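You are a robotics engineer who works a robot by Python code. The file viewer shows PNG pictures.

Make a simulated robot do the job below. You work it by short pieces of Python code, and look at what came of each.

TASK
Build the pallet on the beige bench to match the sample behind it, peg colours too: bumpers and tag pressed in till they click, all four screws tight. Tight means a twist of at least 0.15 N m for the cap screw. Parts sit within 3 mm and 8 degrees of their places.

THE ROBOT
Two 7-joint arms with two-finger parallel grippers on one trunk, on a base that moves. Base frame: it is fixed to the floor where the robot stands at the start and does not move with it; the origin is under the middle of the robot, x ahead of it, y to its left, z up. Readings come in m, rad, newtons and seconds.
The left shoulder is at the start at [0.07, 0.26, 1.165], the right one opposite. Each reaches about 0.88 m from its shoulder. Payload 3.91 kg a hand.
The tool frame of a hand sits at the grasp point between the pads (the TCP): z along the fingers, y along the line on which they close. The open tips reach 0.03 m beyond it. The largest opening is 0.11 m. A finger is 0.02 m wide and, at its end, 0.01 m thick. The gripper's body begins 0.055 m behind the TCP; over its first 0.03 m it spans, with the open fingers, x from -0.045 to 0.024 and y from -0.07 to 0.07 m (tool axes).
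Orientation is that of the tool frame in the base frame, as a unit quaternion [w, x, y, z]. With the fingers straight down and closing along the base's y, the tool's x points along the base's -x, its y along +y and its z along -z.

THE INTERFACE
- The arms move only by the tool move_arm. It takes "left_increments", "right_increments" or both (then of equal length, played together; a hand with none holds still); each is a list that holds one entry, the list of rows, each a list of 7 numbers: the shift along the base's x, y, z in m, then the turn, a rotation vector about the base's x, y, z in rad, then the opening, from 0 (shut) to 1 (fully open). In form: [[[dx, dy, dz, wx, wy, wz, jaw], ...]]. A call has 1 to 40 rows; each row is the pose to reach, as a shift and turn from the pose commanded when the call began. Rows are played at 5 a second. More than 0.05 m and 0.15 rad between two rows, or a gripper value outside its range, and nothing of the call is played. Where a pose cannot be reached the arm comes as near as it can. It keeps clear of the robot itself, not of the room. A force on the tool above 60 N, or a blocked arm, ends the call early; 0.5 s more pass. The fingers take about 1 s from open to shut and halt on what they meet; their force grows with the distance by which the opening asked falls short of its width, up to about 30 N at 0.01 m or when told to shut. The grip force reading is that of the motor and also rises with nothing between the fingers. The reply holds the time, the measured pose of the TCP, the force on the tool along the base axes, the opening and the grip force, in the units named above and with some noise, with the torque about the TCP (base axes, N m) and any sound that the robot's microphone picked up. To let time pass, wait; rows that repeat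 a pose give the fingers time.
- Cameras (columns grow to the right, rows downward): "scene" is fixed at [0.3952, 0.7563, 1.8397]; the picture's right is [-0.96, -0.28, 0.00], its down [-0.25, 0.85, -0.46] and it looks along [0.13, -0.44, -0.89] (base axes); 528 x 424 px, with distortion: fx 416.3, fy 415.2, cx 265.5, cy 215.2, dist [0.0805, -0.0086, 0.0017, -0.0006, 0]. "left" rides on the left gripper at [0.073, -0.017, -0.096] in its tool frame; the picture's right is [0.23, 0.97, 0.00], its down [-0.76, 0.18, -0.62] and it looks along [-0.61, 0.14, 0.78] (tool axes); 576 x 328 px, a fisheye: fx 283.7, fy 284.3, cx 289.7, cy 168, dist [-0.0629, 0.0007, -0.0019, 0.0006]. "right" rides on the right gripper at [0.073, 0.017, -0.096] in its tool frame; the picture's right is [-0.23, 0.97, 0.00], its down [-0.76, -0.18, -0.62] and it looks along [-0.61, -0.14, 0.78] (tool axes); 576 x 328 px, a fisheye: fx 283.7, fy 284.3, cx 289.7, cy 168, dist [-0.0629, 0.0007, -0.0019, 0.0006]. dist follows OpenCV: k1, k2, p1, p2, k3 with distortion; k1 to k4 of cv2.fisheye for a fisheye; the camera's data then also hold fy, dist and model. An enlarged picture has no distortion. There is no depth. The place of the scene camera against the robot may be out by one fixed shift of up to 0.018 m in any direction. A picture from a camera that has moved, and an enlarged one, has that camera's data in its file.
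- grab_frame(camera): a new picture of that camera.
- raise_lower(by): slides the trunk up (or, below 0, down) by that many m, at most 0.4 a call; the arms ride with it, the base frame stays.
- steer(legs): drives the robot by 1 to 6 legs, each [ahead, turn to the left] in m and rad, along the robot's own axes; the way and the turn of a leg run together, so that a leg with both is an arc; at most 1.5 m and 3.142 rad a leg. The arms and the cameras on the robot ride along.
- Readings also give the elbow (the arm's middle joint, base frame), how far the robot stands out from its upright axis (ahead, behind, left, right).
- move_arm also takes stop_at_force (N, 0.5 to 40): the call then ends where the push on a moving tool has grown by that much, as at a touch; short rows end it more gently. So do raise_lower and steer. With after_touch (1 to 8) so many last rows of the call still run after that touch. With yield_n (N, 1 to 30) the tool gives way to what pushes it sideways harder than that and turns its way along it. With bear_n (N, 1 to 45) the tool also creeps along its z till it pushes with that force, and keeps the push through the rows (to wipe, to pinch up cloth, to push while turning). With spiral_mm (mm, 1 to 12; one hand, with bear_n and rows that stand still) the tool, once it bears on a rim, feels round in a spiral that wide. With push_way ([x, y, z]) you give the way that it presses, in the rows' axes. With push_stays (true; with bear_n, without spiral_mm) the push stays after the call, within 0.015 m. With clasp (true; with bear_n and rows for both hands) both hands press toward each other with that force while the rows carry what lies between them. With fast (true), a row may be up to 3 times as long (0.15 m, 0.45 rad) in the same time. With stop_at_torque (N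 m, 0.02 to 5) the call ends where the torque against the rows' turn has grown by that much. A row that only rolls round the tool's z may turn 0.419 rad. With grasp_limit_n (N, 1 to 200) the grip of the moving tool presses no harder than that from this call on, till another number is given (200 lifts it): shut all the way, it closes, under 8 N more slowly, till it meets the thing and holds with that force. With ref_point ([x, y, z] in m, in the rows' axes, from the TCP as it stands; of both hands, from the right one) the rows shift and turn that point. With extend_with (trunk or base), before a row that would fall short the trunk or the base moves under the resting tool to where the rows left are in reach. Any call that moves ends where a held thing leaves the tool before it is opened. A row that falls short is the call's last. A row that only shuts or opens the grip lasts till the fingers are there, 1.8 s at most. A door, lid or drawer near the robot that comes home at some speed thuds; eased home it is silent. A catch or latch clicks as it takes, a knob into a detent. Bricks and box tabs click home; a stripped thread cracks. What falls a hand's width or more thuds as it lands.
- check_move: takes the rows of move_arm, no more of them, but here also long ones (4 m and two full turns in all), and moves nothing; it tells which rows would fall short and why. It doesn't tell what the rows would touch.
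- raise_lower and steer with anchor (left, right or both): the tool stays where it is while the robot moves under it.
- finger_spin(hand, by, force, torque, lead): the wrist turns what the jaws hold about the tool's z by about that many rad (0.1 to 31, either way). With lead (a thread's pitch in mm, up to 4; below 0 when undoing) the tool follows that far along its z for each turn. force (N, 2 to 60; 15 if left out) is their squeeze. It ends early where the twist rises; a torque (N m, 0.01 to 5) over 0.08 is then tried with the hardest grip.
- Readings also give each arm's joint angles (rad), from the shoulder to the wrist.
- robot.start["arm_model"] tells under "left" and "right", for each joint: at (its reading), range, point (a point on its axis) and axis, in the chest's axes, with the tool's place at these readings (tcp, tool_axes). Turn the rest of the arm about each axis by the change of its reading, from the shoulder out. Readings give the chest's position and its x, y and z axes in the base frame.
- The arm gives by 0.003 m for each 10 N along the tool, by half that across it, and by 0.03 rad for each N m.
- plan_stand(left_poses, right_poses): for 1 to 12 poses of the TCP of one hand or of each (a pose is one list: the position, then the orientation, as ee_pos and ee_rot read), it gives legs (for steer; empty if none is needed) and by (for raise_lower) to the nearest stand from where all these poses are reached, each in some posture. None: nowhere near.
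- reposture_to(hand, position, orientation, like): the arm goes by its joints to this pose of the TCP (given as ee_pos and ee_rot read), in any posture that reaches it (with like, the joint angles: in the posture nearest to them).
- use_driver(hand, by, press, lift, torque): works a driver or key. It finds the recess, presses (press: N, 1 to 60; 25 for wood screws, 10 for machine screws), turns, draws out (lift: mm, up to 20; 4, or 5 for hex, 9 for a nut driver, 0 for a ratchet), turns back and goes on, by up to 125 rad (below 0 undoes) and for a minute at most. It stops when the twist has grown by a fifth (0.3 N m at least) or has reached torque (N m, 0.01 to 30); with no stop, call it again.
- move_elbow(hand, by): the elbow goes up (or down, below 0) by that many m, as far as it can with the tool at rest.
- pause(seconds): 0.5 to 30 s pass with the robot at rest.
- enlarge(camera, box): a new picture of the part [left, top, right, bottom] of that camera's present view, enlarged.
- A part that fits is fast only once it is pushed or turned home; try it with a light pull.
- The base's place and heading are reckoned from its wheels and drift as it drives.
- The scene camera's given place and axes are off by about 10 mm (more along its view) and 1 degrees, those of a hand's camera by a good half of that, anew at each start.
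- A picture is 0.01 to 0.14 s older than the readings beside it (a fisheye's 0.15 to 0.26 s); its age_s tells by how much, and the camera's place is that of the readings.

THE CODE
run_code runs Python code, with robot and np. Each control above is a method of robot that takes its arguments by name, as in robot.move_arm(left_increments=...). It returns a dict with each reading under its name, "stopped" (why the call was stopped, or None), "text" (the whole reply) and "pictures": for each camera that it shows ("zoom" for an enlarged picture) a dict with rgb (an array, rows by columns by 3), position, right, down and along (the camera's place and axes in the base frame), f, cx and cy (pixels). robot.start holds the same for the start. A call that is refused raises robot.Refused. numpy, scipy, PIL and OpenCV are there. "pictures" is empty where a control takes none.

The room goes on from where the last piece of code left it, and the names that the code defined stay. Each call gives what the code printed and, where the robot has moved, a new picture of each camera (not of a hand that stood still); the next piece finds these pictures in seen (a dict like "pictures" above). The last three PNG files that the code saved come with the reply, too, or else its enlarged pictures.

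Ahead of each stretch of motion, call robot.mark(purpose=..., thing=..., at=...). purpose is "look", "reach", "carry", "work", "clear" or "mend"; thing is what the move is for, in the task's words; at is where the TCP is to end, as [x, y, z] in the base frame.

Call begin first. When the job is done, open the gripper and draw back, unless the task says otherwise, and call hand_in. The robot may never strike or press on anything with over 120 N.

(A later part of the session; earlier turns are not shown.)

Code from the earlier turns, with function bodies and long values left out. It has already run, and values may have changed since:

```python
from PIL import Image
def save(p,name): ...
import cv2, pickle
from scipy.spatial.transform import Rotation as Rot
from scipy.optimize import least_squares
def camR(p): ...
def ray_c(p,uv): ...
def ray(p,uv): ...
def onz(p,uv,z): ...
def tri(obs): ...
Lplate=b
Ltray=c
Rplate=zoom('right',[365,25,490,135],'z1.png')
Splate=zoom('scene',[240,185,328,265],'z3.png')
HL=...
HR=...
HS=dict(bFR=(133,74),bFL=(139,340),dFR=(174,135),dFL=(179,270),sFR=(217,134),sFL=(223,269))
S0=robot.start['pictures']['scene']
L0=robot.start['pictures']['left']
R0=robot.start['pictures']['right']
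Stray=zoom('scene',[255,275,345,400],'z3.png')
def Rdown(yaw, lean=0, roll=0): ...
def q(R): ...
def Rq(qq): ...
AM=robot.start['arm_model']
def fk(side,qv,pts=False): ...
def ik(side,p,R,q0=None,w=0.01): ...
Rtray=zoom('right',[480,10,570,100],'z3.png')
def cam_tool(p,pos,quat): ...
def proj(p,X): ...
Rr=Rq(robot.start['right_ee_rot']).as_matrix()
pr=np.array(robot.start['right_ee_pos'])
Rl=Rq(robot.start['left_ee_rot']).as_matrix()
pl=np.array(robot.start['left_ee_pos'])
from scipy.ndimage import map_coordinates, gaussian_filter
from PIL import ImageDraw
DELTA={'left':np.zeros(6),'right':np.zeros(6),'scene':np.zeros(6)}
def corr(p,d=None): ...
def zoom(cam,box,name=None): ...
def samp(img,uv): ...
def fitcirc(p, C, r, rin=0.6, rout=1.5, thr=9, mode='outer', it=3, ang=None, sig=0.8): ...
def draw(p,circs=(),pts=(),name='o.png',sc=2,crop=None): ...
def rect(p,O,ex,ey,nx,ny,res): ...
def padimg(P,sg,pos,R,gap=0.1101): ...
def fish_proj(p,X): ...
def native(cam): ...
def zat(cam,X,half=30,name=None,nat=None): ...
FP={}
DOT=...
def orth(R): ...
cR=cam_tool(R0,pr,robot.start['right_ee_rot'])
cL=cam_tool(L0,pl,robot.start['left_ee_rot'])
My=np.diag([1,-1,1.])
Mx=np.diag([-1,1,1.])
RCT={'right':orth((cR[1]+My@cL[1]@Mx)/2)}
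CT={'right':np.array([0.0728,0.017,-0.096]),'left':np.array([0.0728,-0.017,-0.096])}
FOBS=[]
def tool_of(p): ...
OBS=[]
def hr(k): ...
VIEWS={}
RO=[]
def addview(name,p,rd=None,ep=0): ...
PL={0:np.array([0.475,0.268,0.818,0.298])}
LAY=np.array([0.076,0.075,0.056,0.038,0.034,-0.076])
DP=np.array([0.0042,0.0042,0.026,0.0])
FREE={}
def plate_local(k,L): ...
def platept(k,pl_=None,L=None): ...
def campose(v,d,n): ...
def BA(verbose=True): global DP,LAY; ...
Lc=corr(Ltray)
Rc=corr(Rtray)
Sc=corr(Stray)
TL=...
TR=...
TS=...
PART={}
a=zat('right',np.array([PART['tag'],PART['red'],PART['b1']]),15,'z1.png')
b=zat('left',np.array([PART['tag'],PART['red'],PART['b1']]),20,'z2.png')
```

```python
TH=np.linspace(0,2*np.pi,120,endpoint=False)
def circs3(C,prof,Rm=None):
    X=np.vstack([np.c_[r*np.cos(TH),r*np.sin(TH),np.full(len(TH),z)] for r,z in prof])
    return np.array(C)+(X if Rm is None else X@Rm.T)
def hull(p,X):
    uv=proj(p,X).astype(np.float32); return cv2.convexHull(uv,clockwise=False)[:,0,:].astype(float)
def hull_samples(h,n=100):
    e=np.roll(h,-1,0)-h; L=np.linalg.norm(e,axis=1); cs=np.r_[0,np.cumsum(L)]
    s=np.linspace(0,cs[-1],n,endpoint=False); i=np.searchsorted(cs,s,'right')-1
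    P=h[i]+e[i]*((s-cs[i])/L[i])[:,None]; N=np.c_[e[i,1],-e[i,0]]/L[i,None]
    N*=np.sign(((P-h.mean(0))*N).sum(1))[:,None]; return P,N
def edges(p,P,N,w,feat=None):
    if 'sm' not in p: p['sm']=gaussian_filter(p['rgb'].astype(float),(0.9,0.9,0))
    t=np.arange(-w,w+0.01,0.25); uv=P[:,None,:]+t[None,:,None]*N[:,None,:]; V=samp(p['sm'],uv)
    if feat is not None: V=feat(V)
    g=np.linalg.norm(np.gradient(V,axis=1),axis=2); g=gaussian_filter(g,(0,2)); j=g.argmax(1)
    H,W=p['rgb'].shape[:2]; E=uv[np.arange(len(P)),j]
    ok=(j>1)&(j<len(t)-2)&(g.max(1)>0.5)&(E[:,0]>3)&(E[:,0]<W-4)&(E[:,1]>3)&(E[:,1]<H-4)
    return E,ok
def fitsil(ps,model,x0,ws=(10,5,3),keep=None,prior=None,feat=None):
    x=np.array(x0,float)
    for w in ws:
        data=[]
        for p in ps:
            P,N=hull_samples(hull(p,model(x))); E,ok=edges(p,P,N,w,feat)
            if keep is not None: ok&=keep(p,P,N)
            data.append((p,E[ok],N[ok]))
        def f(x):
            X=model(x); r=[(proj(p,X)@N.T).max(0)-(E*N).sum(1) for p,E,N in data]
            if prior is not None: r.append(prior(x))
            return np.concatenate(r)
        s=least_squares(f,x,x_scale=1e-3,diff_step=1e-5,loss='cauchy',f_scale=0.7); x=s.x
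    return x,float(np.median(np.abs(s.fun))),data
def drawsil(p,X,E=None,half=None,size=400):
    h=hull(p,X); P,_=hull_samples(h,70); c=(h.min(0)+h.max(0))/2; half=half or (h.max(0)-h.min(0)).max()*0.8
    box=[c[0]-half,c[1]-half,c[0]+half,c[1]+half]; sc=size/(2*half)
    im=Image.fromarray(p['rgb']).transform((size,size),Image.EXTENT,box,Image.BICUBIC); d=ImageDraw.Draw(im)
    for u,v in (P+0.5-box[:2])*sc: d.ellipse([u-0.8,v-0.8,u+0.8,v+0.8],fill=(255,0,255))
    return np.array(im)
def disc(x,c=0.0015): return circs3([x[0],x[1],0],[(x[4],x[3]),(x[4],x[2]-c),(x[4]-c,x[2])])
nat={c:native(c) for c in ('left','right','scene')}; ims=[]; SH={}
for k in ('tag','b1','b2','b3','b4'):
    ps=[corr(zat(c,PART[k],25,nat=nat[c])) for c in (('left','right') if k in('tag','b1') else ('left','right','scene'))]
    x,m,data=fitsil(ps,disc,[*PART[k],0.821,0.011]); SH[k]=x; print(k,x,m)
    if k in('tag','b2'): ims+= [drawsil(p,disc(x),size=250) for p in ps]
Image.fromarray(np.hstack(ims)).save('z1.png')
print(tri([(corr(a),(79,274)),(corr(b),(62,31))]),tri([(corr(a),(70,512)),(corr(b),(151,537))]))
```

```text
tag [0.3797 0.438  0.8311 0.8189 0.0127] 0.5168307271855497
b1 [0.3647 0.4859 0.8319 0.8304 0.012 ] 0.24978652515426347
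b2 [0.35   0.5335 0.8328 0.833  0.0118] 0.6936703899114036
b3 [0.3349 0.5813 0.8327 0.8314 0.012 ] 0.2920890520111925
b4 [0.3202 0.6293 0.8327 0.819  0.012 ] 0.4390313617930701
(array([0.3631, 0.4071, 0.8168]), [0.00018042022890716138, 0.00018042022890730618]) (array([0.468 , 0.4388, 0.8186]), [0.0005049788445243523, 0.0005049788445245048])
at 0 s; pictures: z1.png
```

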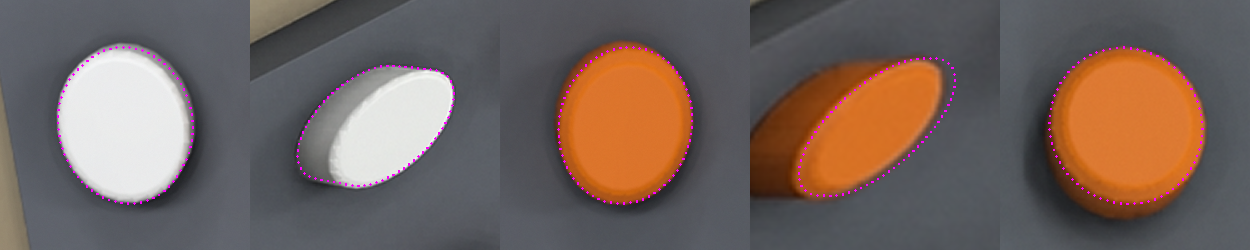

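```python
ST=dict(robot.start); JAW={'left':1.0,'right':1.0}; LOG=[]
def upd(r):
    for k,v in r.items():
        if k!='pictures': ST[k]=v
    for c,p in r.get('pictures',{}).items():
        p['cam']=c; NAT[c]=p
    LOG.append({k:v for k,v in r.items() if k!='pictures'}); return r
NAT={'left':L0,'right':R0,'scene':S0}
def tcp(side): return np.array(ST[side+'_ee_pos']),Rq(ST[side+'_ee_rot'])
def curve(pts,rad=0.03):
    pts=[np.array(p,float) for p in pts]; out=[pts[0]]
    for i in range(1,len(pts)-1):
        a,b,c=pts[i-1],pts[i],pts[i+1]; la,lc=np.linalg.norm(a-b),np.linalg.norm(c-b)
        ra=min(rad,la*(0.9 if i==1 else 0.5)); rc=min(rad,lc*(0.9 if i==len(pts)-2 else 0.5))
        s=b+(a-b)*ra/max(la,1e-9); e=b+(c-b)*rc/max(lc,1e-9)
        out+=[(1-t)**2*s+2*t*(1-t)*b+t*t*e for t in np.linspace(0,1,15)]
    out.append(pts[-1]); out=np.array(out); cs=np.r_[0,np.cumsum(np.linalg.norm(np.diff(out,axis=0),axis=1))]
    return out,cs
def rows_for(side,pts,R=None,jaw=None,step=0.04,rad=0.03,n=None,jw=(0,1),rw=(0,1),frm=None,nmin=2):
    p0,Rn=frm or tcp(side); out,cs=curve([p0]+list(pts),rad); L=cs[-1]
    w=np.zeros(3) if R is None else (R*Rn.inv()).as_rotvec(); j0=JAW[side]; j1=j0 if jaw is None else jaw
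    n=n or int(max(nmin,np.ceil(1.5*L/step),np.ceil(1.55*np.linalg.norm(w)/0.14/(rw[1]-rw[0]))))
    rows=[]
    for t in np.arange(1,n+1)/n:
        s=t*t*(3-2*t); p=np.array([np.interp(s*L,cs,out[:,k]) for k in range(3)]) if L>1e-9 else p0
        u=np.clip((t-rw[0])/(rw[1]-rw[0]),0,1); u=u*u*(3-2*u)
        j=j0+(j1-j0)*np.clip((s-jw[0])/(jw[1]-jw[0]),0,1)
        rows.append([float(v) for v in (*(p-p0),*(w*u),j)])
    return rows
def play(side,rows,**kw):
    r=upd(robot.move_arm(**{side+'_increments':[rows]},**kw)); JAW[side]=rows[-1][6]; rep(side,r); return r
def rep(side,r):
    Re=(Rq(r[side+'_ee_rot'])*Rdown(0).inv()).as_euler('ZYX')
    extra=[l for l in r['text'].split('\n') if not l.startswith(('left_','right_','time','trunk','robot x','stands','chest'))]
    print(side,'t',r['time'],'pos',r[side+'_ee_pos'],'ypr',Re,'F',r[side+'_contact_force'],'T',r[side+'_torque'],'gap',r[side+'_finger_gap'],r[side+'_finger_force'],'stop',r['stopped'],extra)
YAW=0.297; RD=Rdown(YAW)
tgt=np.array([0.3797,0.438,0.89])
rows=rows_for('left',[tgt+[0,0,0.06],tgt],RD,0.04/0.11,rad=0.06)
print(len(rows),robot.check_move(left_increments=[rows])['text'])
robot.mark(purpose='reach',thing='tag',at=tgt.tolist())
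r=play('left',rows); print(r['text'])
```

```text
10 every row is in reach
left t 2.9 pos [0.3801, 0.4365, 0.8887] ypr [0.2951 0.0037 0.0026] F [-0.1, 1.1, 1.1] T [-0.02, -0.02, -0.02] gap 0.0446 0.1 stop None ["left joints allow a turn about the tool's z of: [5.76, -0.175]"]
time: 2.9
left_ee_pos: [0.3801, 0.4365, 0.8887]
left_ee_rot: [-0.002, -0.147, 0.989, 0.001]
left_contact_force: [-0.1, 1.1, 1.1]
left_torque: [-0.02, -0.02, -0.02]
left_finger_gap: 0.0446
left_finger_force: 0.1
left_joint angles: [-0.785, 2.178, 0.321, 2.211, -0.892, 0.035, 2.854]
left_elbow: [0.2479, 0.5655, 1.3029]
right_ee_pos: [0.3157, 0.0329, 1.1524]
right_ee_rot: [0.0, -0.001, 1.0, 0.0]
right_contact_force: [-0.2, 0.2, -0.3]
right_torque: [-0.02, -0.02, -0.01]
right_finger_gap: 0.1101
right_finger_force: 0.1
right_joint angles: [2.32, -0.033, -1.438, 1.969, -1.309, 0.716, -2.559]
right_elbow: [0.3422, -0.2183, 1.4272]
left joints allow a turn about the tool's z of: [5.76, -0.175]
trunk travel left (down, up): [-0.675, 0.265]
robot x, y, heading: [-0.0043, -0.0016, -0.006]
stands out: [0.434, 0.284, 0.65, 0.323]
chest position: [0.0003, 0.0004, 1.1645]
chest axes: [[1.0, 0.0, -0.0002], [0.0, 1.0, -0.0002], [0.0002, 0.0002, 1.0]]
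at 3 s; pictures: scene, left
```

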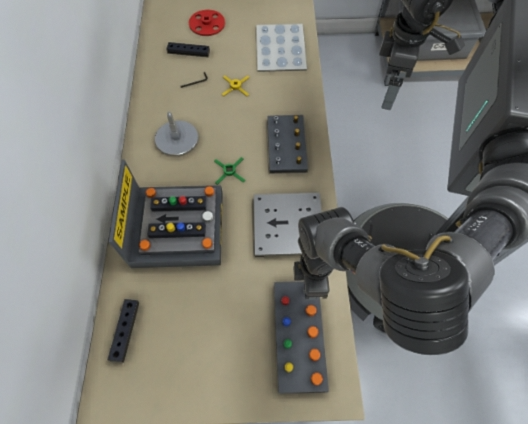

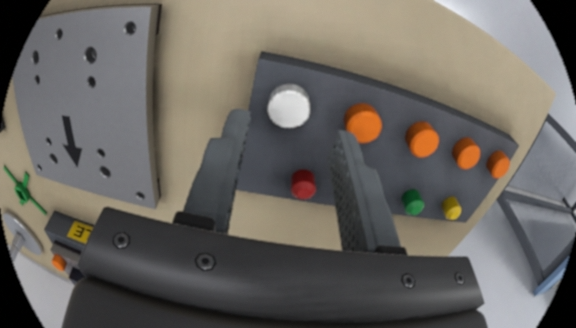

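```python
HOLES=list(HL)
def montage(ims,name,cols=5,size=180):
    ims=[np.array(Image.fromarray(np.array(i)).resize((size,size))) for i in ims]
    while len(ims)%cols: ims.append(np.zeros_like(ims[0]))
    Image.fromarray(np.vstack([np.hstack(ims[r:r+cols]) for r in range(0,len(ims),cols)])).save(name)
def crop_circ(P,f):
    X=circs3(f['C'],[(f['r'],0)]); return drawsil(P,X,size=180)
def see_holes(cam,view,keys,ep=None,nat=None,name='h.png',add=True,rd=True):
    ep=max(PL) if ep is None else ep
    nat=nat or native(cam); addview(view,nat,ST if rd else None,ep); ims=[]; out={}
    for k in keys:
        X=platept(k,PL[ep]); uv=fish_proj(corr(nat),X)[0]; H,W=nat['rgb'].shape[:2]
        if not(12<uv[0]<W-12 and 8<uv[1]<H-8): continue
        try: P0=zat(cam,circs3(X,[(hr(k),0)]),22,nat=nat)
        except robot.Refused as e: print(k,e); continue
        P=corr(P0); f=fitcirc(P,X,hr(k),0.7,1.35,thr=3,it=1)
        if f: f=fitcirc(P,f['C'],hr(k),0.8,1.2,thr=3,it=2)
        if not f: continue
        good=f['mad']<0.00009 and abs(f['r']/hr(k)-1)<0.035
        print(k,(f['C']-X)[:2]*1e3,round(f['r']*1e3,2),round(f['mad']*1e3,3),good); ims.append(crop_circ(P,f))
        if good:
            out[k]=f['C']
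            if add: RO.append((view,k,ray_c(P0,f['uv']),0.0003 if cam!='scene' else 0.00015))
    if name and ims: montage(ims,name)
    return out
nL=native('left'); print(tool_of(nL)[0],tool_of(NAT['left'])[0],ST['left_ee_pos'])
see_holes('left','L1',HOLES,nat=nL,name='z1.png')
see_holes('scene','scene0',['bNR','dNR','sNR','tag'],name='z2.png')
BA()
Pt=zat('left',np.array([0.3797,0.438,0.825]),50,'z3.png',nat=nL)
```

```text
[0.3795 0.4385 0.8904] [0.3899 0.5003 1.1443] [0.3801, 0.4365, 0.8887]
bNR [0.4642 0.2545] 4.94 0.142 False
tag [ 0.3544 -0.0937] 5.21 0.045 True
bNL [0.2858 0.2118] 5.28 0.01 True
dNR [ 0.3948 -0.1898] 7.18 0.083 True
dNL [0.3352 0.0798] 7.25 0.035 True
sNR [ 0.5271 -0.257 ] 5.16 0.079 True
sNL [0.4843 0.1116] 5.26 0.027 True
sFR [ 0.7244 -0.1032] 5.24 0.026 True
sFL [0.7982 0.1393] 5.28 0.025 True
dFR [ 0.9418 -0.0392] 7.26 0.036 True
dFL [0.9352 0.142 ] 7.28 0.035 True
bFR [ 0.9598 -0.1615] 5.25 0.029 True
bFL [1.0686 0.3009] 5.29 0.012 True
bNR [-0.3901  0.2443] 5.22 0.044 True
dNR [-0.2743  0.0847] 7.26 0.035 True
sNR [-0.3284  0.1173] 5.25 0.028 True
tag [-0.8005  0.2513] 4.96 0.274 False
rms [0.25, 0.16, 0.55, 0.44]
left [-1.3548 -4.5326 -1.3629 -6.5418  3.3864 -1.3852] +- [0.1725 0.6064 1.2253 1.0025 1.1166 0.3678]
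right [-0.4257 -1.6526 -1.8677  3.1475 -3.7189  1.8062] +- [0.1986 0.6209 1.2256 1.4273 1.2819 0.3904]
scene [-5.0057  9.3463 17.2008 -1.2488  3.5408 12.066 ] +- [5.7214 6.7763 2.7356 6.0297 5.0829 1.8282]
plate 0 [0.4742 0.2669 0.8176 0.2968] [0.0007 0.0003 0.0014 0.0008]
lay [ 76.6344  75.171   56.0809  38.0814  34.0621 -75.1041] dots [ 4.1619  4.1701 25.8593 -0.311 ] [0.0341 0.0318 0.9528 0.4022]
at 3 s; pictures: z1.png, z2.png, z3.png
```

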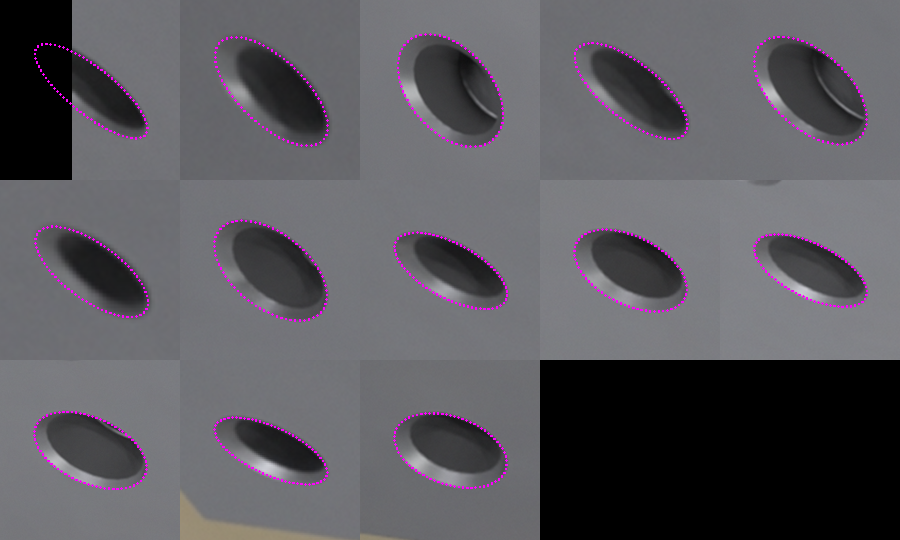

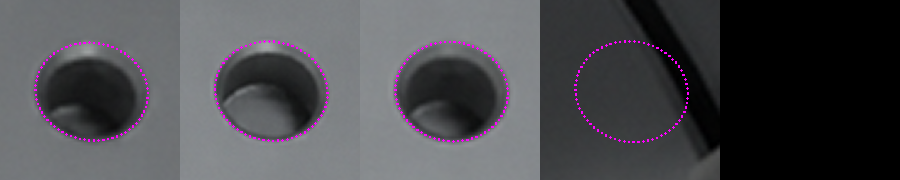

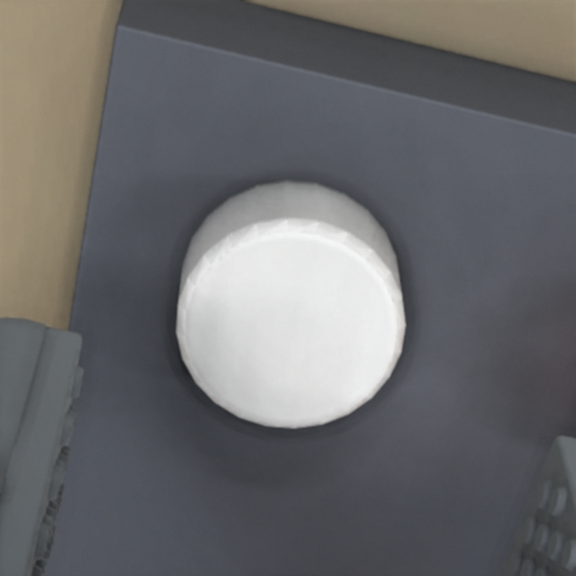

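```python
for i in range(3):
    n=native('left'); print(tool_of(n)[0],n['age_s'])
print(tool_of(dict(seen['left'],cam='left'))[0], robot.grab_frame(camera='left')['text'])
addview('L1',nL,None,0); BA()
def viewpic(p,view):
    o,R=campose(VIEWS[view],DELTA[p['cam']],VIEWS[view]['n']); n=dict(p); n.update(position=o,right=R[:,0],down=R[:,1],along=R[:,2]); return n
def viewtool(view):
    v=VIEWS[view]; return v['T']+v['n'][:3],Rot.from_rotvec(v['n'][3:])*Rot.from_matrix(v['R'])
print(VIEWS['L1']['n']*1e3,viewtool('L1')[0])
ims=[]
for k in ('tag','b1','b2','b3','b4'):
    X=np.array([*SH[k][:2],0.825])
    ps=[viewpic(zat('left',circs3(X,[(0.013,0)]),20,nat=nL),'L1'),viewpic(zat('right',X,25,nat=nat['right']),'right0')]
    if k in('b3','b4'): ps.append(viewpic(zat('scene',X,25),'scene0'))
    mod=(lambda x:disc(x,0.001)) if k=='tag' else disc
    x,m,data=fitsil(ps,mod,[X[0]+0.0005,X[1],0.830 if k=='tag' else 0.8315,0.8175,0.013 if k=='tag' else 0.012],ws=(14,7,3)); SH[k]=x; print(k,x,m)
    ims+= [drawsil(p,mod(x),size=240) for p in ps]
montage(ims,'z1.png',cols=4,size=240)
```

```text
[0.3795 0.4385 0.8904] 0.247
[0.3795 0.4385 0.8904] 0.247
[0.3795 0.4385 0.8904] 0.247
[0.3795 0.4385 0.8904] taken
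rms [0.26, 0.16, 0.57, 0.49]
left [-1.2983 -4.4188 -2.7482 -6.1336  2.9406 -1.3472] +- [0.1744 0.6073 1.2282 1.0036 1.1179 0.3677]
right [-0.5715 -1.5045 -3.256   3.5624 -2.8218  1.846 ] +- [0.2032 0.6222 1.2285 1.4312 1.2993 0.3912]
scene [-3.9383  9.4061 16.8004 -0.9622  3.6428 11.9961] +- [5.7071 6.7645 2.7367 6.0294 5.0782 1.8297]
plate 0 [0.4729 0.2673 0.8196 0.2968] [0.0007 0.0003 0.0014 0.0008]
lay [ 76.5165  75.0695  55.9982  38.0307  34.0117 -74.9988] dots [ 4.204   4.2145 25.9838  0.2488] [0.0341 0.0318 0.9526 0.4011]
[-0.0484 -0.1984 -0.1435 -0.3648  0.191   0.2103] [0.3794 0.4383 0.8903]
tag [0.3787 0.437  0.833  0.8216 0.0128] 0.24554771886645455
b1 [0.3642 0.4846 0.8345 0.8212 0.0119] 0.3076367807924214
b2 [0.3494 0.5314 0.8354 0.822  0.0118] 0.2637376404942131
b3 [0.3352 0.5805 0.8339 0.8203 0.0119] 0.619329767354408
b4 [0.3205 0.6284 0.8338 0.8202 0.0119] 0.7487521319766302
at 3 s; pictures: z1.png
```

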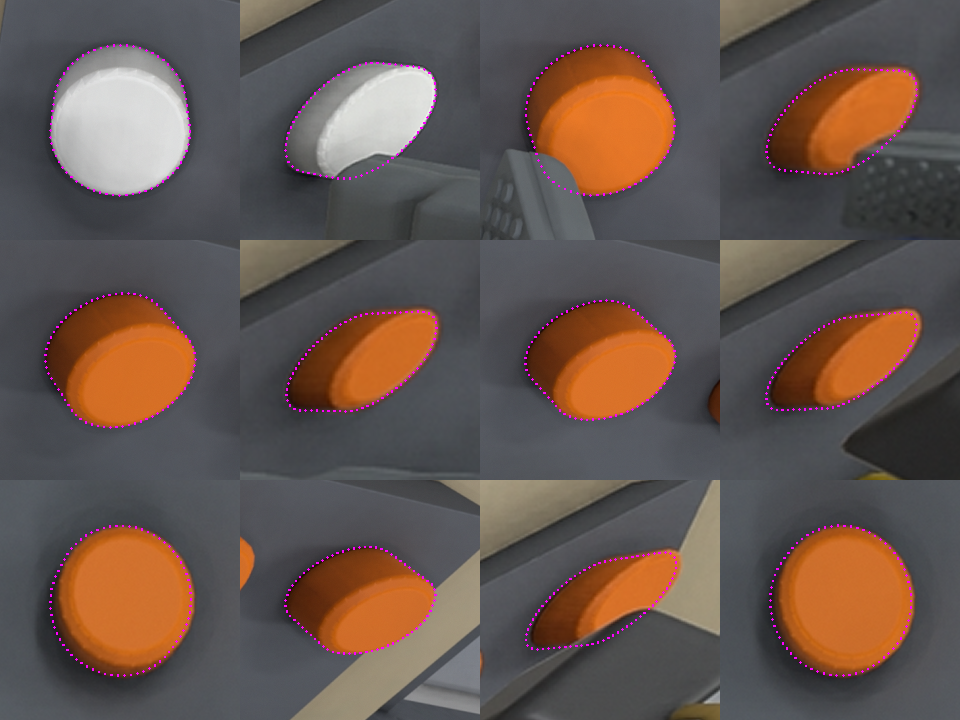

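```python
def tagm(x): return circs3(x[:3],[(0.013,0),(0.013,0.011),(0.012,0.012)])
def bumpm(x): return circs3(x[:3],[(0.012,0),(0.012,0.0125),(0.0105,0.014)])
POS={}
for k in ('tag','b1','b2','b3','b4'):
    X=np.array([*SH[k][:2],0.8205])
    ps=[viewpic(zat('left',circs3(X+[0,0,0.005],[(0.013,0)]),20,nat=nL),'L1'),viewpic(Ltray,'left0')]
    m_=tagm if k=='tag' else bumpm
    x,m,data=fitsil(ps,m_,X,ws=(10,5,3)); POS[k]=x
    x2,m2,_=fitsil(ps[:1],lambda x:m_([x[0],x[1],0.8198]),X[:2],ws=(10,5,3))
    print(k,x,round(m,2),x2,round(m2,2))
```

```text
tag [0.3793 0.4375 0.8197] 0.48 [0.3793 0.4374] 0.52
b1 [0.3645 0.4851 0.8195] 0.44 [0.3646 0.4853] 0.3
b2 [0.3503 0.5344 0.8181] 0.62 [0.3498 0.5327] 0.38
b3 [0.3356 0.5834 0.8176] 0.43 [0.3353 0.5806] 0.55
b4 [0.3206 0.6285 0.8197] 0.48 [0.3206 0.6284] 0.6
at 3 s; pictures: 138_zoom.png, 139_zoom.png, 140_zoom.png
```

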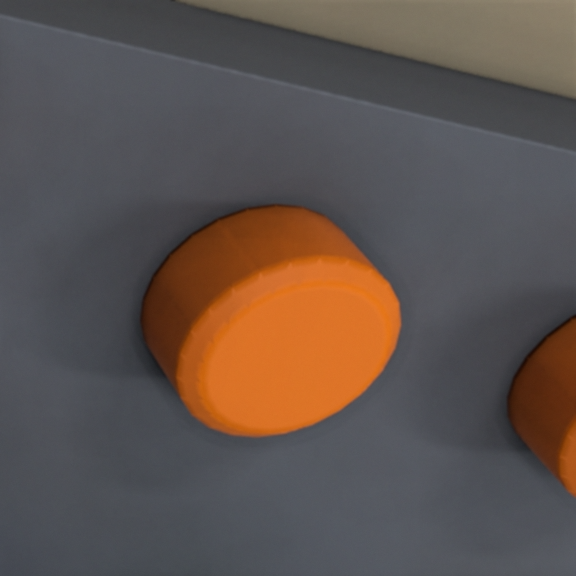

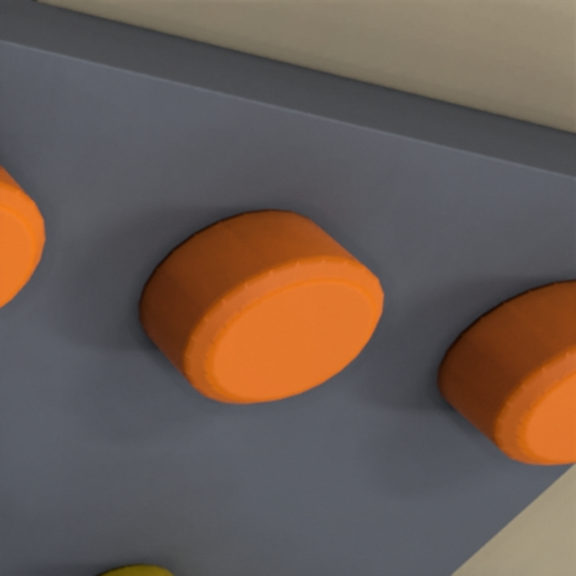

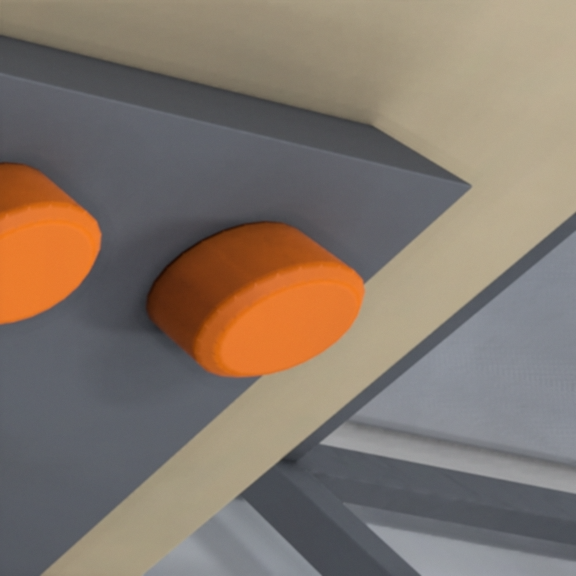

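```python
POS.update(tag=np.array([0.3793,0.4374,0.8198]),b1=np.array([0.3646,0.4853,0.8198]),b2=np.array([0.3499,0.5330,0.8198]),b3=np.array([0.3353,0.5807,0.8198]),b4=np.array([0.3206,0.6285,0.8198]))
CMD={'left':viewtool('L1'),'right':viewtool('right0')}
def tcp(side): return CMD[side]
def ypr(R): return (R*Rdown(0).inv()).as_euler('ZYX')
def play(side,rows,**kw):
    r=upd(robot.move_arm(**{side+'_increments':[rows]},**kw)); JAW[side]=rows[-1][6]; rep(side,r)
    p,R=CMD[side]; CMD[side]=(p+np.array(rows[-1][:3]),Rot.from_rotvec(rows[-1][3:6])*R); return r
def now(side):
    n=native(side); NAT[side]=n; T,R=tool_of(n); R=Rot.from_matrix(R)
    print(side,'now',T,ypr(R),'minus cmd',(T-CMD[side][0])*1e3,(R*CMD[side][1].inv()).as_rotvec()*1e3); return T,R
def grip_row(rows,j): return rows+[rows[-1][:6]+[j]]
print(ypr(CMD['left'][1]))
tgt=POS['tag']+[0,0,0.033]
rows=grip_row(rows_for('left',[tgt+[0,0,0.02],tgt],RD,None,step=0.015,rad=0.01),0.0)
robot.mark(purpose='reach',thing='tag',at=tgt.tolist())
r=play('left',rows)
T,R=now('left')
P=zat('left',POS['tag']+[0,0,0.006],55,'z1.png')
```

```text
[0.2961 0.0035 0.0041]
left t 4.7 pos [0.3795, 0.4358, 0.8514] ypr [ 0.2951 -0.0056 -0.0029] F [-0.3, 0.5, -0.5] T [-0.01, 0.03, 0.0] gap 0.0246 29.8 stop None ["left joints allow a turn about the tool's z of: [5.76, -0.175]"]
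left now [0.3807 0.4375 0.8523] [ 0.2949 -0.0041 -0.0026] minus cmd [ 1.3649  0.0947 -0.5469] [-1.3203 -4.6608 -2.1498]
at 5 s; pictures: scene, left, z1.png
```

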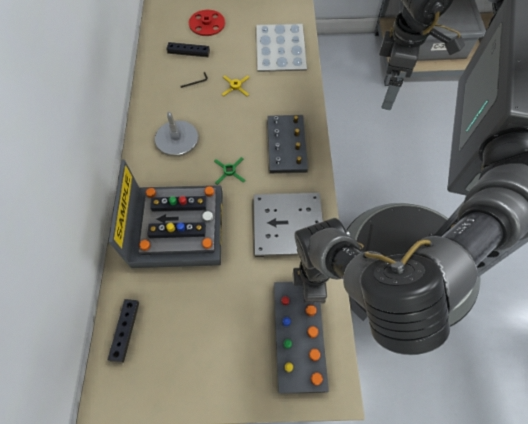

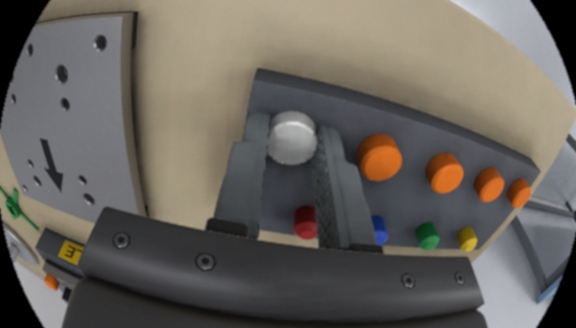

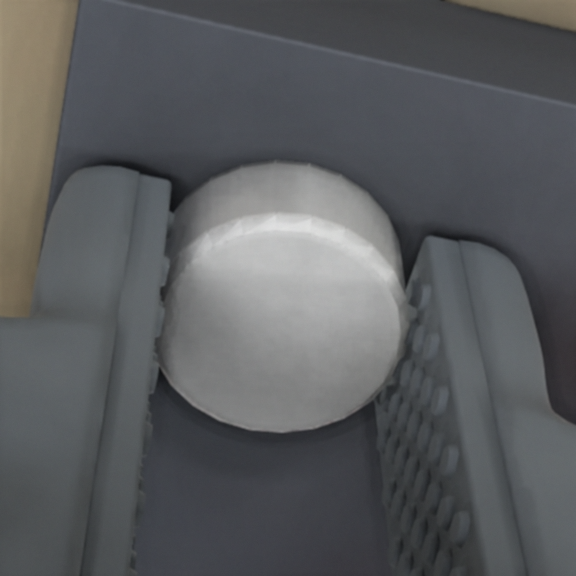

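```python
def pnp(view,fix_rot=False):
    v=VIEWS[view]; obs=[o for o in RO if o[0]==view]
    def f(n):
        o,R=campose(v,DELTA[v['cam']],n); r=[]
        for _,k,d,s in obs:
            c=((FREE[k] if k in FREE else platept(k,PL[v['ep']]))-o)@R; r.append((c/np.linalg.norm(c)-d)/s)
        return np.r_[np.concatenate(r),n/np.r_[[0.002]*3,[0.002]*3]]
    s=least_squares(f,np.zeros(6),x_scale=1e-3); v['n']=s.x
    print('pnp',view,s.x*1e3,'sd',np.sqrt(np.diag(np.linalg.inv(s.jac.T@s.jac)))*1e3); return s.x
see_holes('left','L2',HOLES,nat=NAT['left'],name=None,rd=False); pnp('L2')
def toolpic(p):
    c=p['cam']; d=DELTA[c]; o=CT[c]+RCT[c]@d[:3]; R=RCT[c]@Rot.from_rotvec(d[3:]).as_matrix()
    # frame: tool frame turned so that z is up and x forward
    M=np.diag([-1,1,-1.]); o=M@o; R=M@R
    n=dict(p); n.update(position=o,right=R[:,0],down=R[:,1],along=R[:,2]); return n
Pt=toolpic(P)
keepx=lambda p,P_,N:np.abs(N@np.array([np.cos(0.14),np.sin(0.14)]))<0.8
x,m,data=fitsil([Pt],lambda x:tagm([x[0],x[1],-0.0325]),[0,0],ws=(20,8,3),keep=keepx); print(x*1e3,m)
Image.fromarray(drawsil(Pt,tagm([x[0],x[1],-0.0325]),size=600)).save('z1.png')
```

```text
tag [0.2708 0.1722] 5.18 0.045 True
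bNL [ 0.51   -0.0557] 5.24 0.024 True
dNL [ 0.3581 -0.005 ] 7.21 0.036 True
sNR [0.1034 0.1162] 5.1 0.069 True
sNL [ 0.3907 -0.059 ] 5.23 0.009 True
sFR [ 0.1264 -0.1211] 5.21 0.028 True
sFL [ 0.4095 -0.329 ] 5.24 0.026 True
dFR [ 0.1491 -0.1943] 7.19 0.039 True
dFL [ 0.5017 -0.3586] 7.23 0.015 True
bFR [ 0.0077 -0.3495] 4.95 0.239 False
pnp L2 [-0.7951  0.2561  0.0736 -1.4945  0.9559  1.5858] sd [0.0834 0.0952 0.1929 0.7922 0.7009 0.4574]
[-0.69   -0.0673] 0.48926010745910276
at 5 s; pictures: z1.png
```

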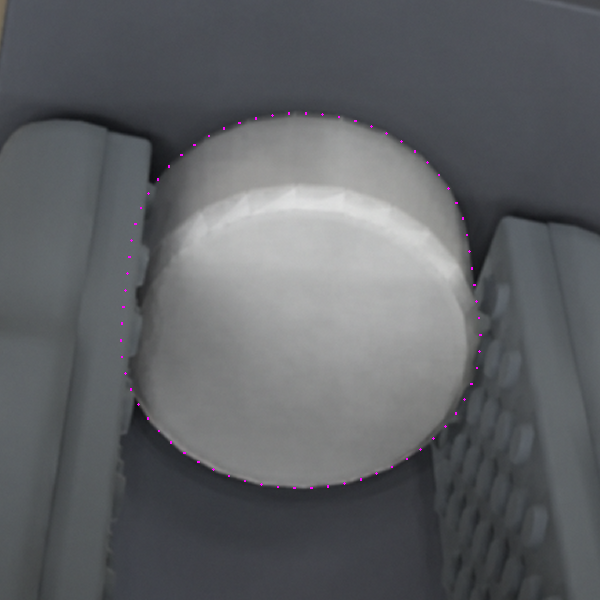

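```python
def fwd(R,v):  # offset given as (forward,left,up) of the hand -> base
    return R.as_matrix()@np.array([-v[0],v[1],-v[2]])
HELD=np.array([x[0],x[1],-0.0325])
p0=CMD['left'][0]; hole=platept('tag'); tgt=hole-fwd(RD,HELD)+[0,0,0.022]
rows=rows_for('left',[p0+[0,0,0.05],[tgt[0],tgt[1],p0[2]+0.05],tgt],RD,None,rad=0.025)
print(tgt,len(rows),robot.check_move(left_increments=[rows])['text'])
robot.mark(purpose='carry',thing='tag',at=tgt.tolist())
r=play('left',rows)
T,R=now('left')
see_holes('left','L3',HOLES,nat=NAT['left'],name='z3.png',rd=False); pnp('L3')
P=zat('left',T+fwd(R,HELD),55,'z1.png')
Q=zat('right',T+fwd(R,HELD),30,'z2.png')
```

```text
[0.4018 0.2456 0.8741] 10 left hand would fall short: row 4, 5, 6, 7, 8, 9, 10 (row 4: joint 7 at its end (1 is at the shoulder); short by 0.006 m and 0.0 rad; another posture of the arm reaches the last pose; with extend_with the robot looks for a place from which the rows are in reach)
left t 6.3 pos [0.3845, 0.3936, 0.9019] ypr [ 0.2971 -0.0014 -0.0043] F [-0.8, -0.4, -0.8] T [0.02, 0.01, 0.02] gap 0.0246 29.9 stop None ['left hand out of reach, approached as far as the arm can: row 4 (row 4: joint 7 at its end (1 is at the shoulder); short by 0.006 m and 0.0 rad)', "left joints allow a turn about the tool's z of: [5.934, 0.0]"]
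left now [0.3848 0.3943 0.9037] [ 0.2953 -0.0046 -0.0045] minus cmd [-16.9874 148.6475  29.5435] [-2.9723 -5.7223 -1.7017]
bNR [-0.0494 -0.4247] 5.13 0.059 True
tag [ 0.1461 -0.5826] 5.24 0.024 True
bNL [ 0.3324 -0.6634] 5.26 0.009 True
dNR [ 0.0692 -0.5457] 7.2 0.036 True
dNL [ 0.2494 -0.6527] 7.25 0.013 True
sNR [ 0.0837 -0.6369] 5.22 0.027 True
sNL [ 0.3175 -0.6824] 5.26 0.011 True
sFR [ 0.2347 -0.813 ] 5.24 0.023 True
sFL [ 0.4867 -0.8607] 5.25 0.024 True
dFR [ 0.3537 -0.8545] 7.23 0.024 True
dFL [ 0.6245 -0.8571] 7.26 0.016 True
bFR [ 0.2553 -0.8887] 5.24 0.026 True
bFL [ 0.8347 -0.837 ] 5.26 0.026 True
pnp L3 [-0.2906  0.8608 -0.2247 -2.5781  1.528   1.283 ] sd [0.0763 0.0747 0.1561 0.6391 0.6778 0.3398]
at 6 s; pictures: scene, left, z3.png, z1.png, z2.png
```

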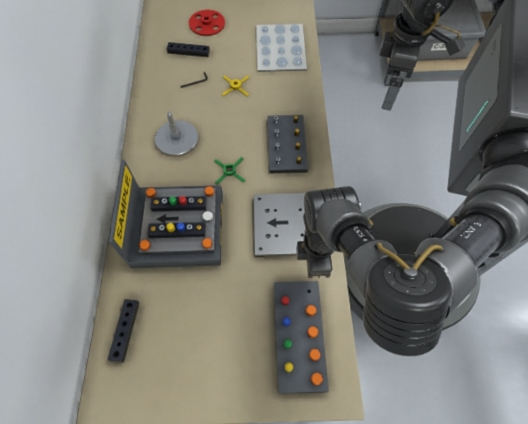

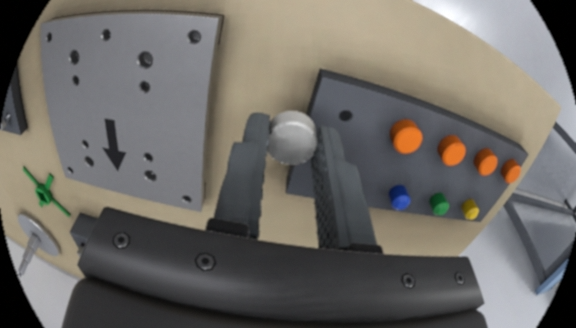

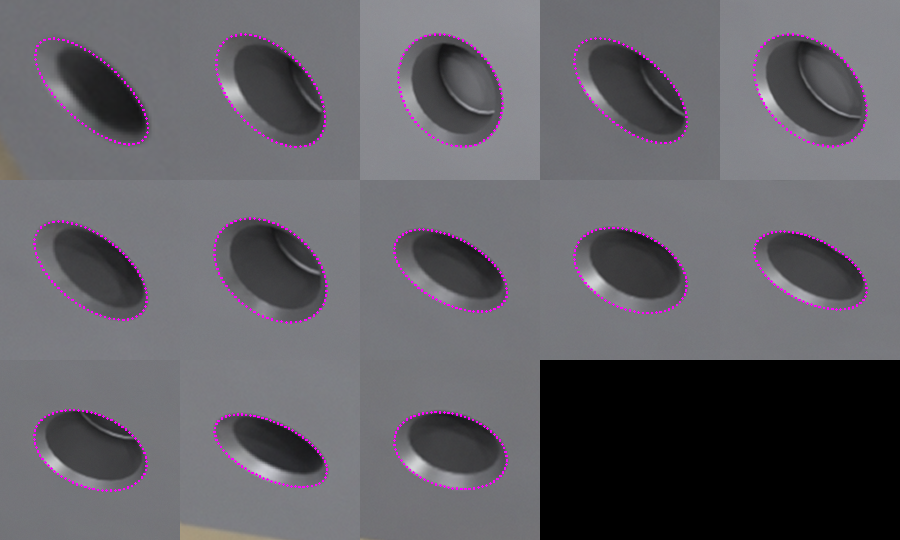

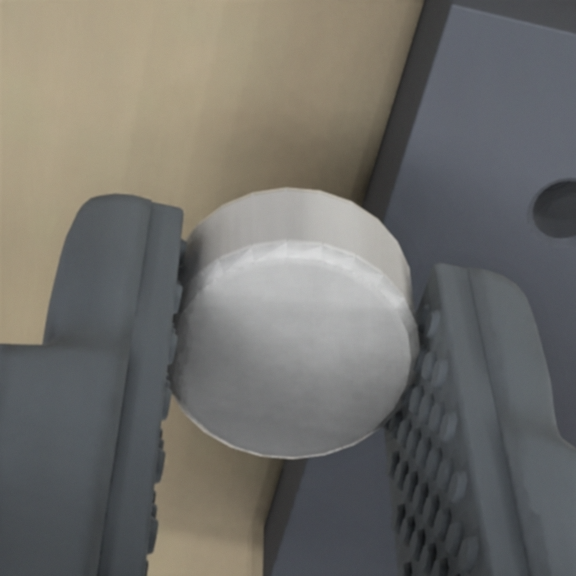

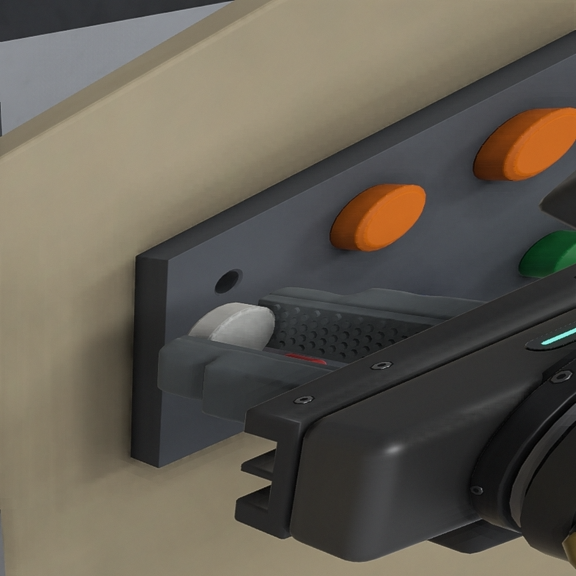

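```python
def go(side,rows,**kw):
    t=robot.check_move(**{side+'_increments':[rows]})['text']
    if not t.startswith('every row'): raise RuntimeError(t)
    return play(side,rows,**kw)
CMD['left']=(viewtool('L3')[0],RD)
RQ=Rdown(YAW-np.pi/2)
p0=CMD['left'][0]; tgt=hole-fwd(RQ,HELD)+[0,0,0.022]
rows=rows_for('left',[[tgt[0],tgt[1],p0[2]],tgt],RQ,None,rad=0.04)
print(tgt,len(rows))
robot.mark(purpose='carry',thing='tag',at=tgt.tolist())
r=go('left',rows); print(r['left_joint angles'])
T,R=now('left')
see_holes('left','L4',HOLES,nat=NAT['left'],name='z3.png',rd=False); pnp('L4')
P=zat('left',T+fwd(R,HELD),55,'z1.png')
Q=zat('right',T+fwd(R,HELD),30,'z2.png')
```

```text
[0.4015 0.2447 0.8741] 18
Traceback (most recent call last):
  File "code25", line 12, in <module>
    r=go('left',rows); print(r['left_joint angles'])
  File "code25", line 4, in go
    if not t.startswith('every row'): raise RuntimeError(t)
                                      ^^^^^^^^^^^^^^^^^^^^^
RuntimeError: left hand would fall short: row 16, 17, 18 (row 16: joint 1, 2 at its end (1 is at the shoulder); short by 0.009 m and 0.07 rad; another posture of the arm reaches the last pose; with extend_with the robot looks for a place from which the rows are in reach)
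at 6 s; pictures: scene
```

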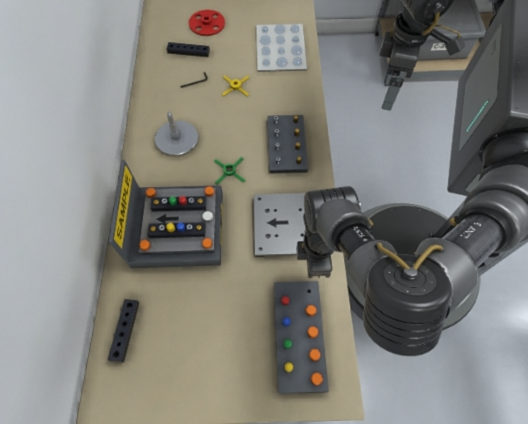

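```python
print(ST['left_joint angles'],ST['left_elbow'])
rng=np.random.default_rng(0)
def sols(side,p,R,n=60,chest=np.array([0,0,1.165])):
    rg=np.array(AM[side]['range']); out=[]
    for _ in range(n):
        q0=rng.uniform(rg[:,0]+0.05,rg[:,1]-0.05); x,e=ik(side,np.array(p)-chest,R.as_matrix(),q0)
        if e<1e-3:
            el=fk(side,x,True)[2][3]+chest; mg=np.minimum(x-rg[:,0],rg[:,1]-x)[:6].min(); out.append((x,el,mg))
    return out
for nm,p in (('tag',[0.40,0.245,0.86]),('bNR',[0.422,0.173,0.86]),('b4',[0.32,0.63,0.86]),('dow',[0.54,-0.04,0.87])):
    S=sols('left',p,RQ,40); S.sort(key=lambda s:(s[0][1]>1.57,s[1][2])); print(nm)
    for x,el,mg in S[::max(1,len(S)//10)]: print('  ',np.round(x,2),np.round(el,2),round(mg,2))
```

```text
[-0.937, 2.152, 0.658, 2.279, -1.082, 0.026, 3.009] [0.2669, 0.5673, 1.2776]
tag
   [ 1.58  0.68 -1.75  2.27 -1.44 -0.11  1.88] [0.38 0.48 1.16] 0.03
   [ 1.58  0.68 -1.75  2.27 -1.44 -0.11  1.88] [0.38 0.48 1.16] 0.03
   [ 1.58  0.68 -1.75  2.27 -1.44 -0.11  1.88] [0.38 0.48 1.16] 0.03
   [ 1.58  0.68 -1.75  2.27 -1.44 -0.11  1.88] [0.38 0.48 1.16] 0.03
   [ 1.58  0.68 -1.75  2.27 -1.44 -0.11  1.88] [0.38 0.48 1.16] 0.03
   [ 1.66  0.67 -1.87  2.27 -1.34 -0.1   1.88] [0.38 0.47 1.18] 0.12
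   [ 1.83  0.6  -2.14  2.27 -1.11 -0.1   1.88] [0.39 0.45 1.23] 0.24
   [ 2.04  0.42 -2.54  2.28 -0.73 -0.09  1.89] [0.4 0.4 1.3] 0.03
bNR
   [ 1.57  0.47 -1.73  2.14 -1.44 -0.08  1.96] [0.42 0.4  1.16] 0.03
   [ 1.57  0.47 -1.73  2.14 -1.44 -0.08  1.96] [0.42 0.4  1.16] 0.03
   [ 1.57  0.47 -1.73  2.14 -1.44 -0.08  1.96] [0.42 0.4  1.16] 0.03
   [ 1.57  0.47 -1.73  2.14 -1.44 -0.08  1.96] [0.42 0.4  1.16] 0.03
   [ 1.57  0.47 -1.73  2.14 -1.44 -0.08  1.96] [0.42 0.4  1.16] 0.03
   [ 1.57  0.47 -1.73  2.14 -1.44 -0.08  1.96] [0.42 0.4  1.16] 0.03
   [ 1.57  0.47 -1.73  2.14 -1.44 -0.08  1.96] [0.42 0.4  1.16] 0.03
   [ 1.58  0.47 -1.74  2.14 -1.43 -0.08  1.96] [0.42 0.4  1.16] 0.04
   [ 1.69  0.44 -1.9   2.15 -1.28 -0.06  1.97] [0.42 0.4  1.2 ] 0.19
   [ 1.71  0.44 -1.93  2.15 -1.25 -0.06  1.97] [0.42 0.39 1.2 ] 0.22
   [ 1.76  0.42 -2.02  2.15 -1.17 -0.05  1.98] [0.42 0.39 1.22] 0.3
   [ 1.88  0.35 -2.22  2.16 -0.97 -0.03  2.  ] [0.42 0.37 1.26] 0.35
   [ 1.94  0.3  -2.31  2.16 -0.86 -0.02  2.01] [0.42 0.35 1.28] 0.25
   [ 2.06  0.18 -2.54  2.17 -0.61 -0.    2.04] [0.41 0.31 1.32] 0.03
b4
   [ 1.57  0.35  1.71  1.76  1.44 -0.03  1.33] [0.41 0.42 1.16] 0.03
   [ 1.57  0.35  1.71  1.76  1.44 -0.03  1.33] [0.41 0.42 1.16] 0.03
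   [1.94 0.45 2.05 1.83 0.87 0.16 1.17] [0.38 0.45 1.27] 0.51
   [1.96 0.46 2.07 1.84 0.84 0.17 1.17] [0.38 0.45 1.27] 0.5
   [ 2.49  0.85  2.54  1.87 -0.15  0.26  0.84] [0.23 0.56 1.34] 0.03
   [ 2.49  0.85  2.54  1.87 -0.15  0.26  0.84] [0.23 0.56 1.34] 0.03
   [ 1.68  1.6  -1.81  1.76 -1.44 -0.03  0.46] [0.09 0.64 1.16] 0.03
   [ 1.47  1.6  -1.61  1.77 -1.43 -0.02  0.46] [0.09 0.64 1.16] 0.04
   [ 0.75  1.61 -0.93  1.77 -1.39 -0.01  0.47] [0.09 0.64 1.17] 0.08
   [ 0.62  1.62 -0.81  1.77 -1.37 -0.    0.47] [0.09 0.64 1.17] 0.09
   [ 0.19  1.66 -0.45  1.78 -1.3   0.03  0.49] [0.09 0.64 1.19] 0.17
   [-0.18  1.82 -0.31  1.82 -1.03  0.12  0.56] [0.11 0.63 1.24] 0.43
   [-0.36  1.99 -0.39  1.84 -0.74  0.19  0.65] [0.15 0.61 1.29] 0.58
   [-0.46  2.1  -0.46  1.86 -0.54  0.23  0.71] [0.17 0.59 1.31] 0.47
   [-0.53  2.17 -0.51  1.86 -0.4   0.24  0.76] [0.2  0.58 1.33] 0.39
   [-0.6   2.25 -0.57  1.87 -0.25  0.25  0.81] [0.22 0.57 1.33] 0.32
dow
   [ 1.59 -0.16 -1.72  1.13 -1.44  0.08  1.59] [0.44 0.17 1.17] 0.03
   [ 1.59 -0.16 -1.72  1.13 -1.44  0.08  1.59] [0.44 0.17 1.17] 0.03
   [ 1.59 -0.16 -1.72  1.13 -1.44  0.08  1.59] [0.44 0.17 1.17] 0.03
   [ 1.63 -0.16 -1.81  1.16 -1.36  0.15  1.63] [0.44 0.17 1.18] 0.1
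   [ 1.65 -0.17 -1.86  1.18 -1.32  0.19  1.65] [0.44 0.17 1.19] 0.15
   [ 1.85 -0.24 -2.24  1.3  -0.92  0.44  1.89] [0.42 0.15 1.24] 0.16
   [ 1.88 -0.26 -2.3   1.32 -0.83  0.47  1.95] [0.42 0.14 1.25] 0.14
   [ 1.96 -0.32 -2.48  1.36 -0.59  0.54  2.09] [0.41 0.12 1.28] 0.08
   [ 1.96 -0.32 -2.48  1.36 -0.58  0.54  2.09] [0.41 0.12 1.28] 0.08
at 6 s; pictures: none, as the robot has not moved
```

```python
from scipy.optimize import minimize
def best(side,p,R,chest,q0,j2max=1.45):
    rg=np.array(AM[side]['range']).copy(); rg[1,1]=j2max+0.1; Rm=R.as_matrix(); p=np.array(p)-chest
    def f(x,w):
        T,Rt=fk(side,x); mg=np.minimum(x-rg[:,0],rg[:,1]-x)
        return np.r_[T-p,0.2*Rot.from_matrix(Rt@Rm.T).as_rotvec(),w*np.exp(-4*mg[:6])]
    s=least_squares(f,np.clip(q0,rg[:,0]+0.01,rg[:,1]-0.01),bounds=(rg[:,0],rg[:,1]),args=(0.02,))
    s=least_squares(f,s.x,bounds=(rg[:,0],rg[:,1]),args=(0.002,)); x=s.x
    return x,np.linalg.norm(f(x,0)),np.minimum(x-rg[:,0],rg[:,1]-x)[:6].min(),fk(side,x,True)[2][3]+chest
for h in (1.165,1.25,1.32,1.40):
    print('trunk',h)
    for nm,p in (('b4',[0.32,0.63,0.90]),('b1',[0.365,0.485,0.90]),('bNL',[0.38,0.317,0.90]),('tag',[0.40,0.245,0.86]),('bNR',[0.422,0.173,0.86]),('bFR',[0.57,0.217,0.85]),('dow',[0.54,-0.04,0.86])):
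        x,e,mg,el=best('left',p,RQ,np.array([0,0,h]),np.array([0.9,0.7,-1.2,1.9,-1.0,0,1.5])); print('  ',nm,np.round(x,2),round(e,4),round(mg,2),np.round(el,2))
```

```text
trunk 1.165
   b4 [ 2.44  1.5  -2.57  1.7  -1.47  0.05  0.47] 0.028 0.0 [0.12 0.64 1.18]
   b1 [ 2.2   1.31 -2.35  2.15 -1.35  0.04  1.08] 0.0 0.12 [0.18 0.62 1.22]
   bNL [ 2.01  0.83 -2.22  2.37 -1.15 -0.02  1.74] 0.0 0.14 [0.33 0.52 1.26]
   tag [ 1.85  0.59 -2.17  2.27 -1.09 -0.1   1.88] 0.0 0.24 [0.39 0.45 1.24]
   bNR [ 1.84  0.38 -2.14  2.15 -1.05 -0.04  1.99] 0.0 0.36 [0.42 0.38 1.24]
   bFR [ 1.77  0.38 -2.15  1.55 -1.07  0.2   1.46] 0.0 0.4 [0.43 0.38 1.22]
   dow [ 1.74 -0.2  -2.08  1.24 -1.11  0.33  1.77] 0.0 0.2 [0.43 0.16 1.21]
trunk 1.25
   b4 [ 2.21  1.55 -2.55  1.72 -1.25 -0.03  0.45] 0.0036 0.0 [0.11 0.64 1.24]
   b1 [ 1.79  1.3  -2.2   2.05 -1.17 -0.13  1.  ] 0.0 0.25 [0.2  0.62 1.26]
   bNL [ 1.72  0.83 -2.18  2.26 -1.11 -0.23  1.64] 0.0 0.25 [0.34 0.52 1.27]
   tag [ 1.59  0.59 -2.15  2.13 -1.07 -0.27  1.76] 0.0 0.38 [0.4  0.45 1.24]
   bNR [ 1.6   0.38 -2.14  2.02 -1.05 -0.2   1.88] 0.0 0.42 [0.43 0.37 1.25]
   bFR [ 1.57  0.36 -2.11  1.41 -1.04  0.08  1.36] 0.0 0.43 [0.43 0.37 1.23]
   dow [ 1.53 -0.22 -2.06  1.07 -1.12  0.18  1.64] 0.0 0.18 [0.43 0.15 1.22]
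trunk 1.32
   b4 [ 1.52  1.48 -2.12  1.64 -0.97 -0.04  0.44] 0.0 0.07 [0.13 0.63 1.3 ]
   b1 [ 1.48  1.25 -2.08  1.93 -1.01 -0.22  0.92] 0.0 0.3 [0.21 0.61 1.29]
   bNL [ 1.48  0.83 -2.11  2.11 -1.06 -0.35  1.51] 0.0 0.4 [0.34 0.52 1.28]
   tag [ 1.39  0.59 -2.1   1.97 -1.03 -0.37  1.61] 0.0 0.43 [0.39 0.45 1.24]
   bNR [ 1.41  0.38 -2.11  1.86 -1.03 -0.3   1.73] 0.0 0.43 [0.42 0.37 1.25]
   bFR [ 1.39  0.33 -2.05  1.23 -1.01  0.01  1.24] 0.0 0.46 [0.43 0.36 1.24]
   dow [ 1.33 -0.26 -2.01  0.83 -1.14  0.08  1.45] 0.0 0.14 [0.41 0.14 1.22]
trunk 1.4
   b4 [ 1.18  1.35 -2.05  1.47 -0.71 -0.01  0.44] 0.0 0.2 [0.17 0.62 1.34]
   b1 [ 1.18  1.16 -1.96  1.74 -0.85 -0.27  0.8 ] 0.0 0.39 [0.23 0.6  1.32]
   bNL [ 1.22  0.8  -2.01  1.91 -0.97 -0.44  1.32] 0.0 0.49 [0.33 0.51 1.29]
   tag [ 1.15  0.58 -2.    1.74 -0.96 -0.44  1.39] 0.0 0.51 [0.37 0.44 1.25]
   bNR [ 1.19  0.37 -2.03  1.63 -0.98 -0.38  1.52] 0.0 0.48 [0.4  0.37 1.25]
   bFR [ 1.19  0.25 -1.97  0.93 -0.96 -0.02  1.05] 0.0 0.51 [0.41 0.33 1.25]
   dow [ 0.74 -0.27 -0.58  0.59 -0.76 -1.27  0.06] 0.0 0.13 [0.33 0.14 1.15]
at 6 s; pictures: none, as the robot has not moved
```

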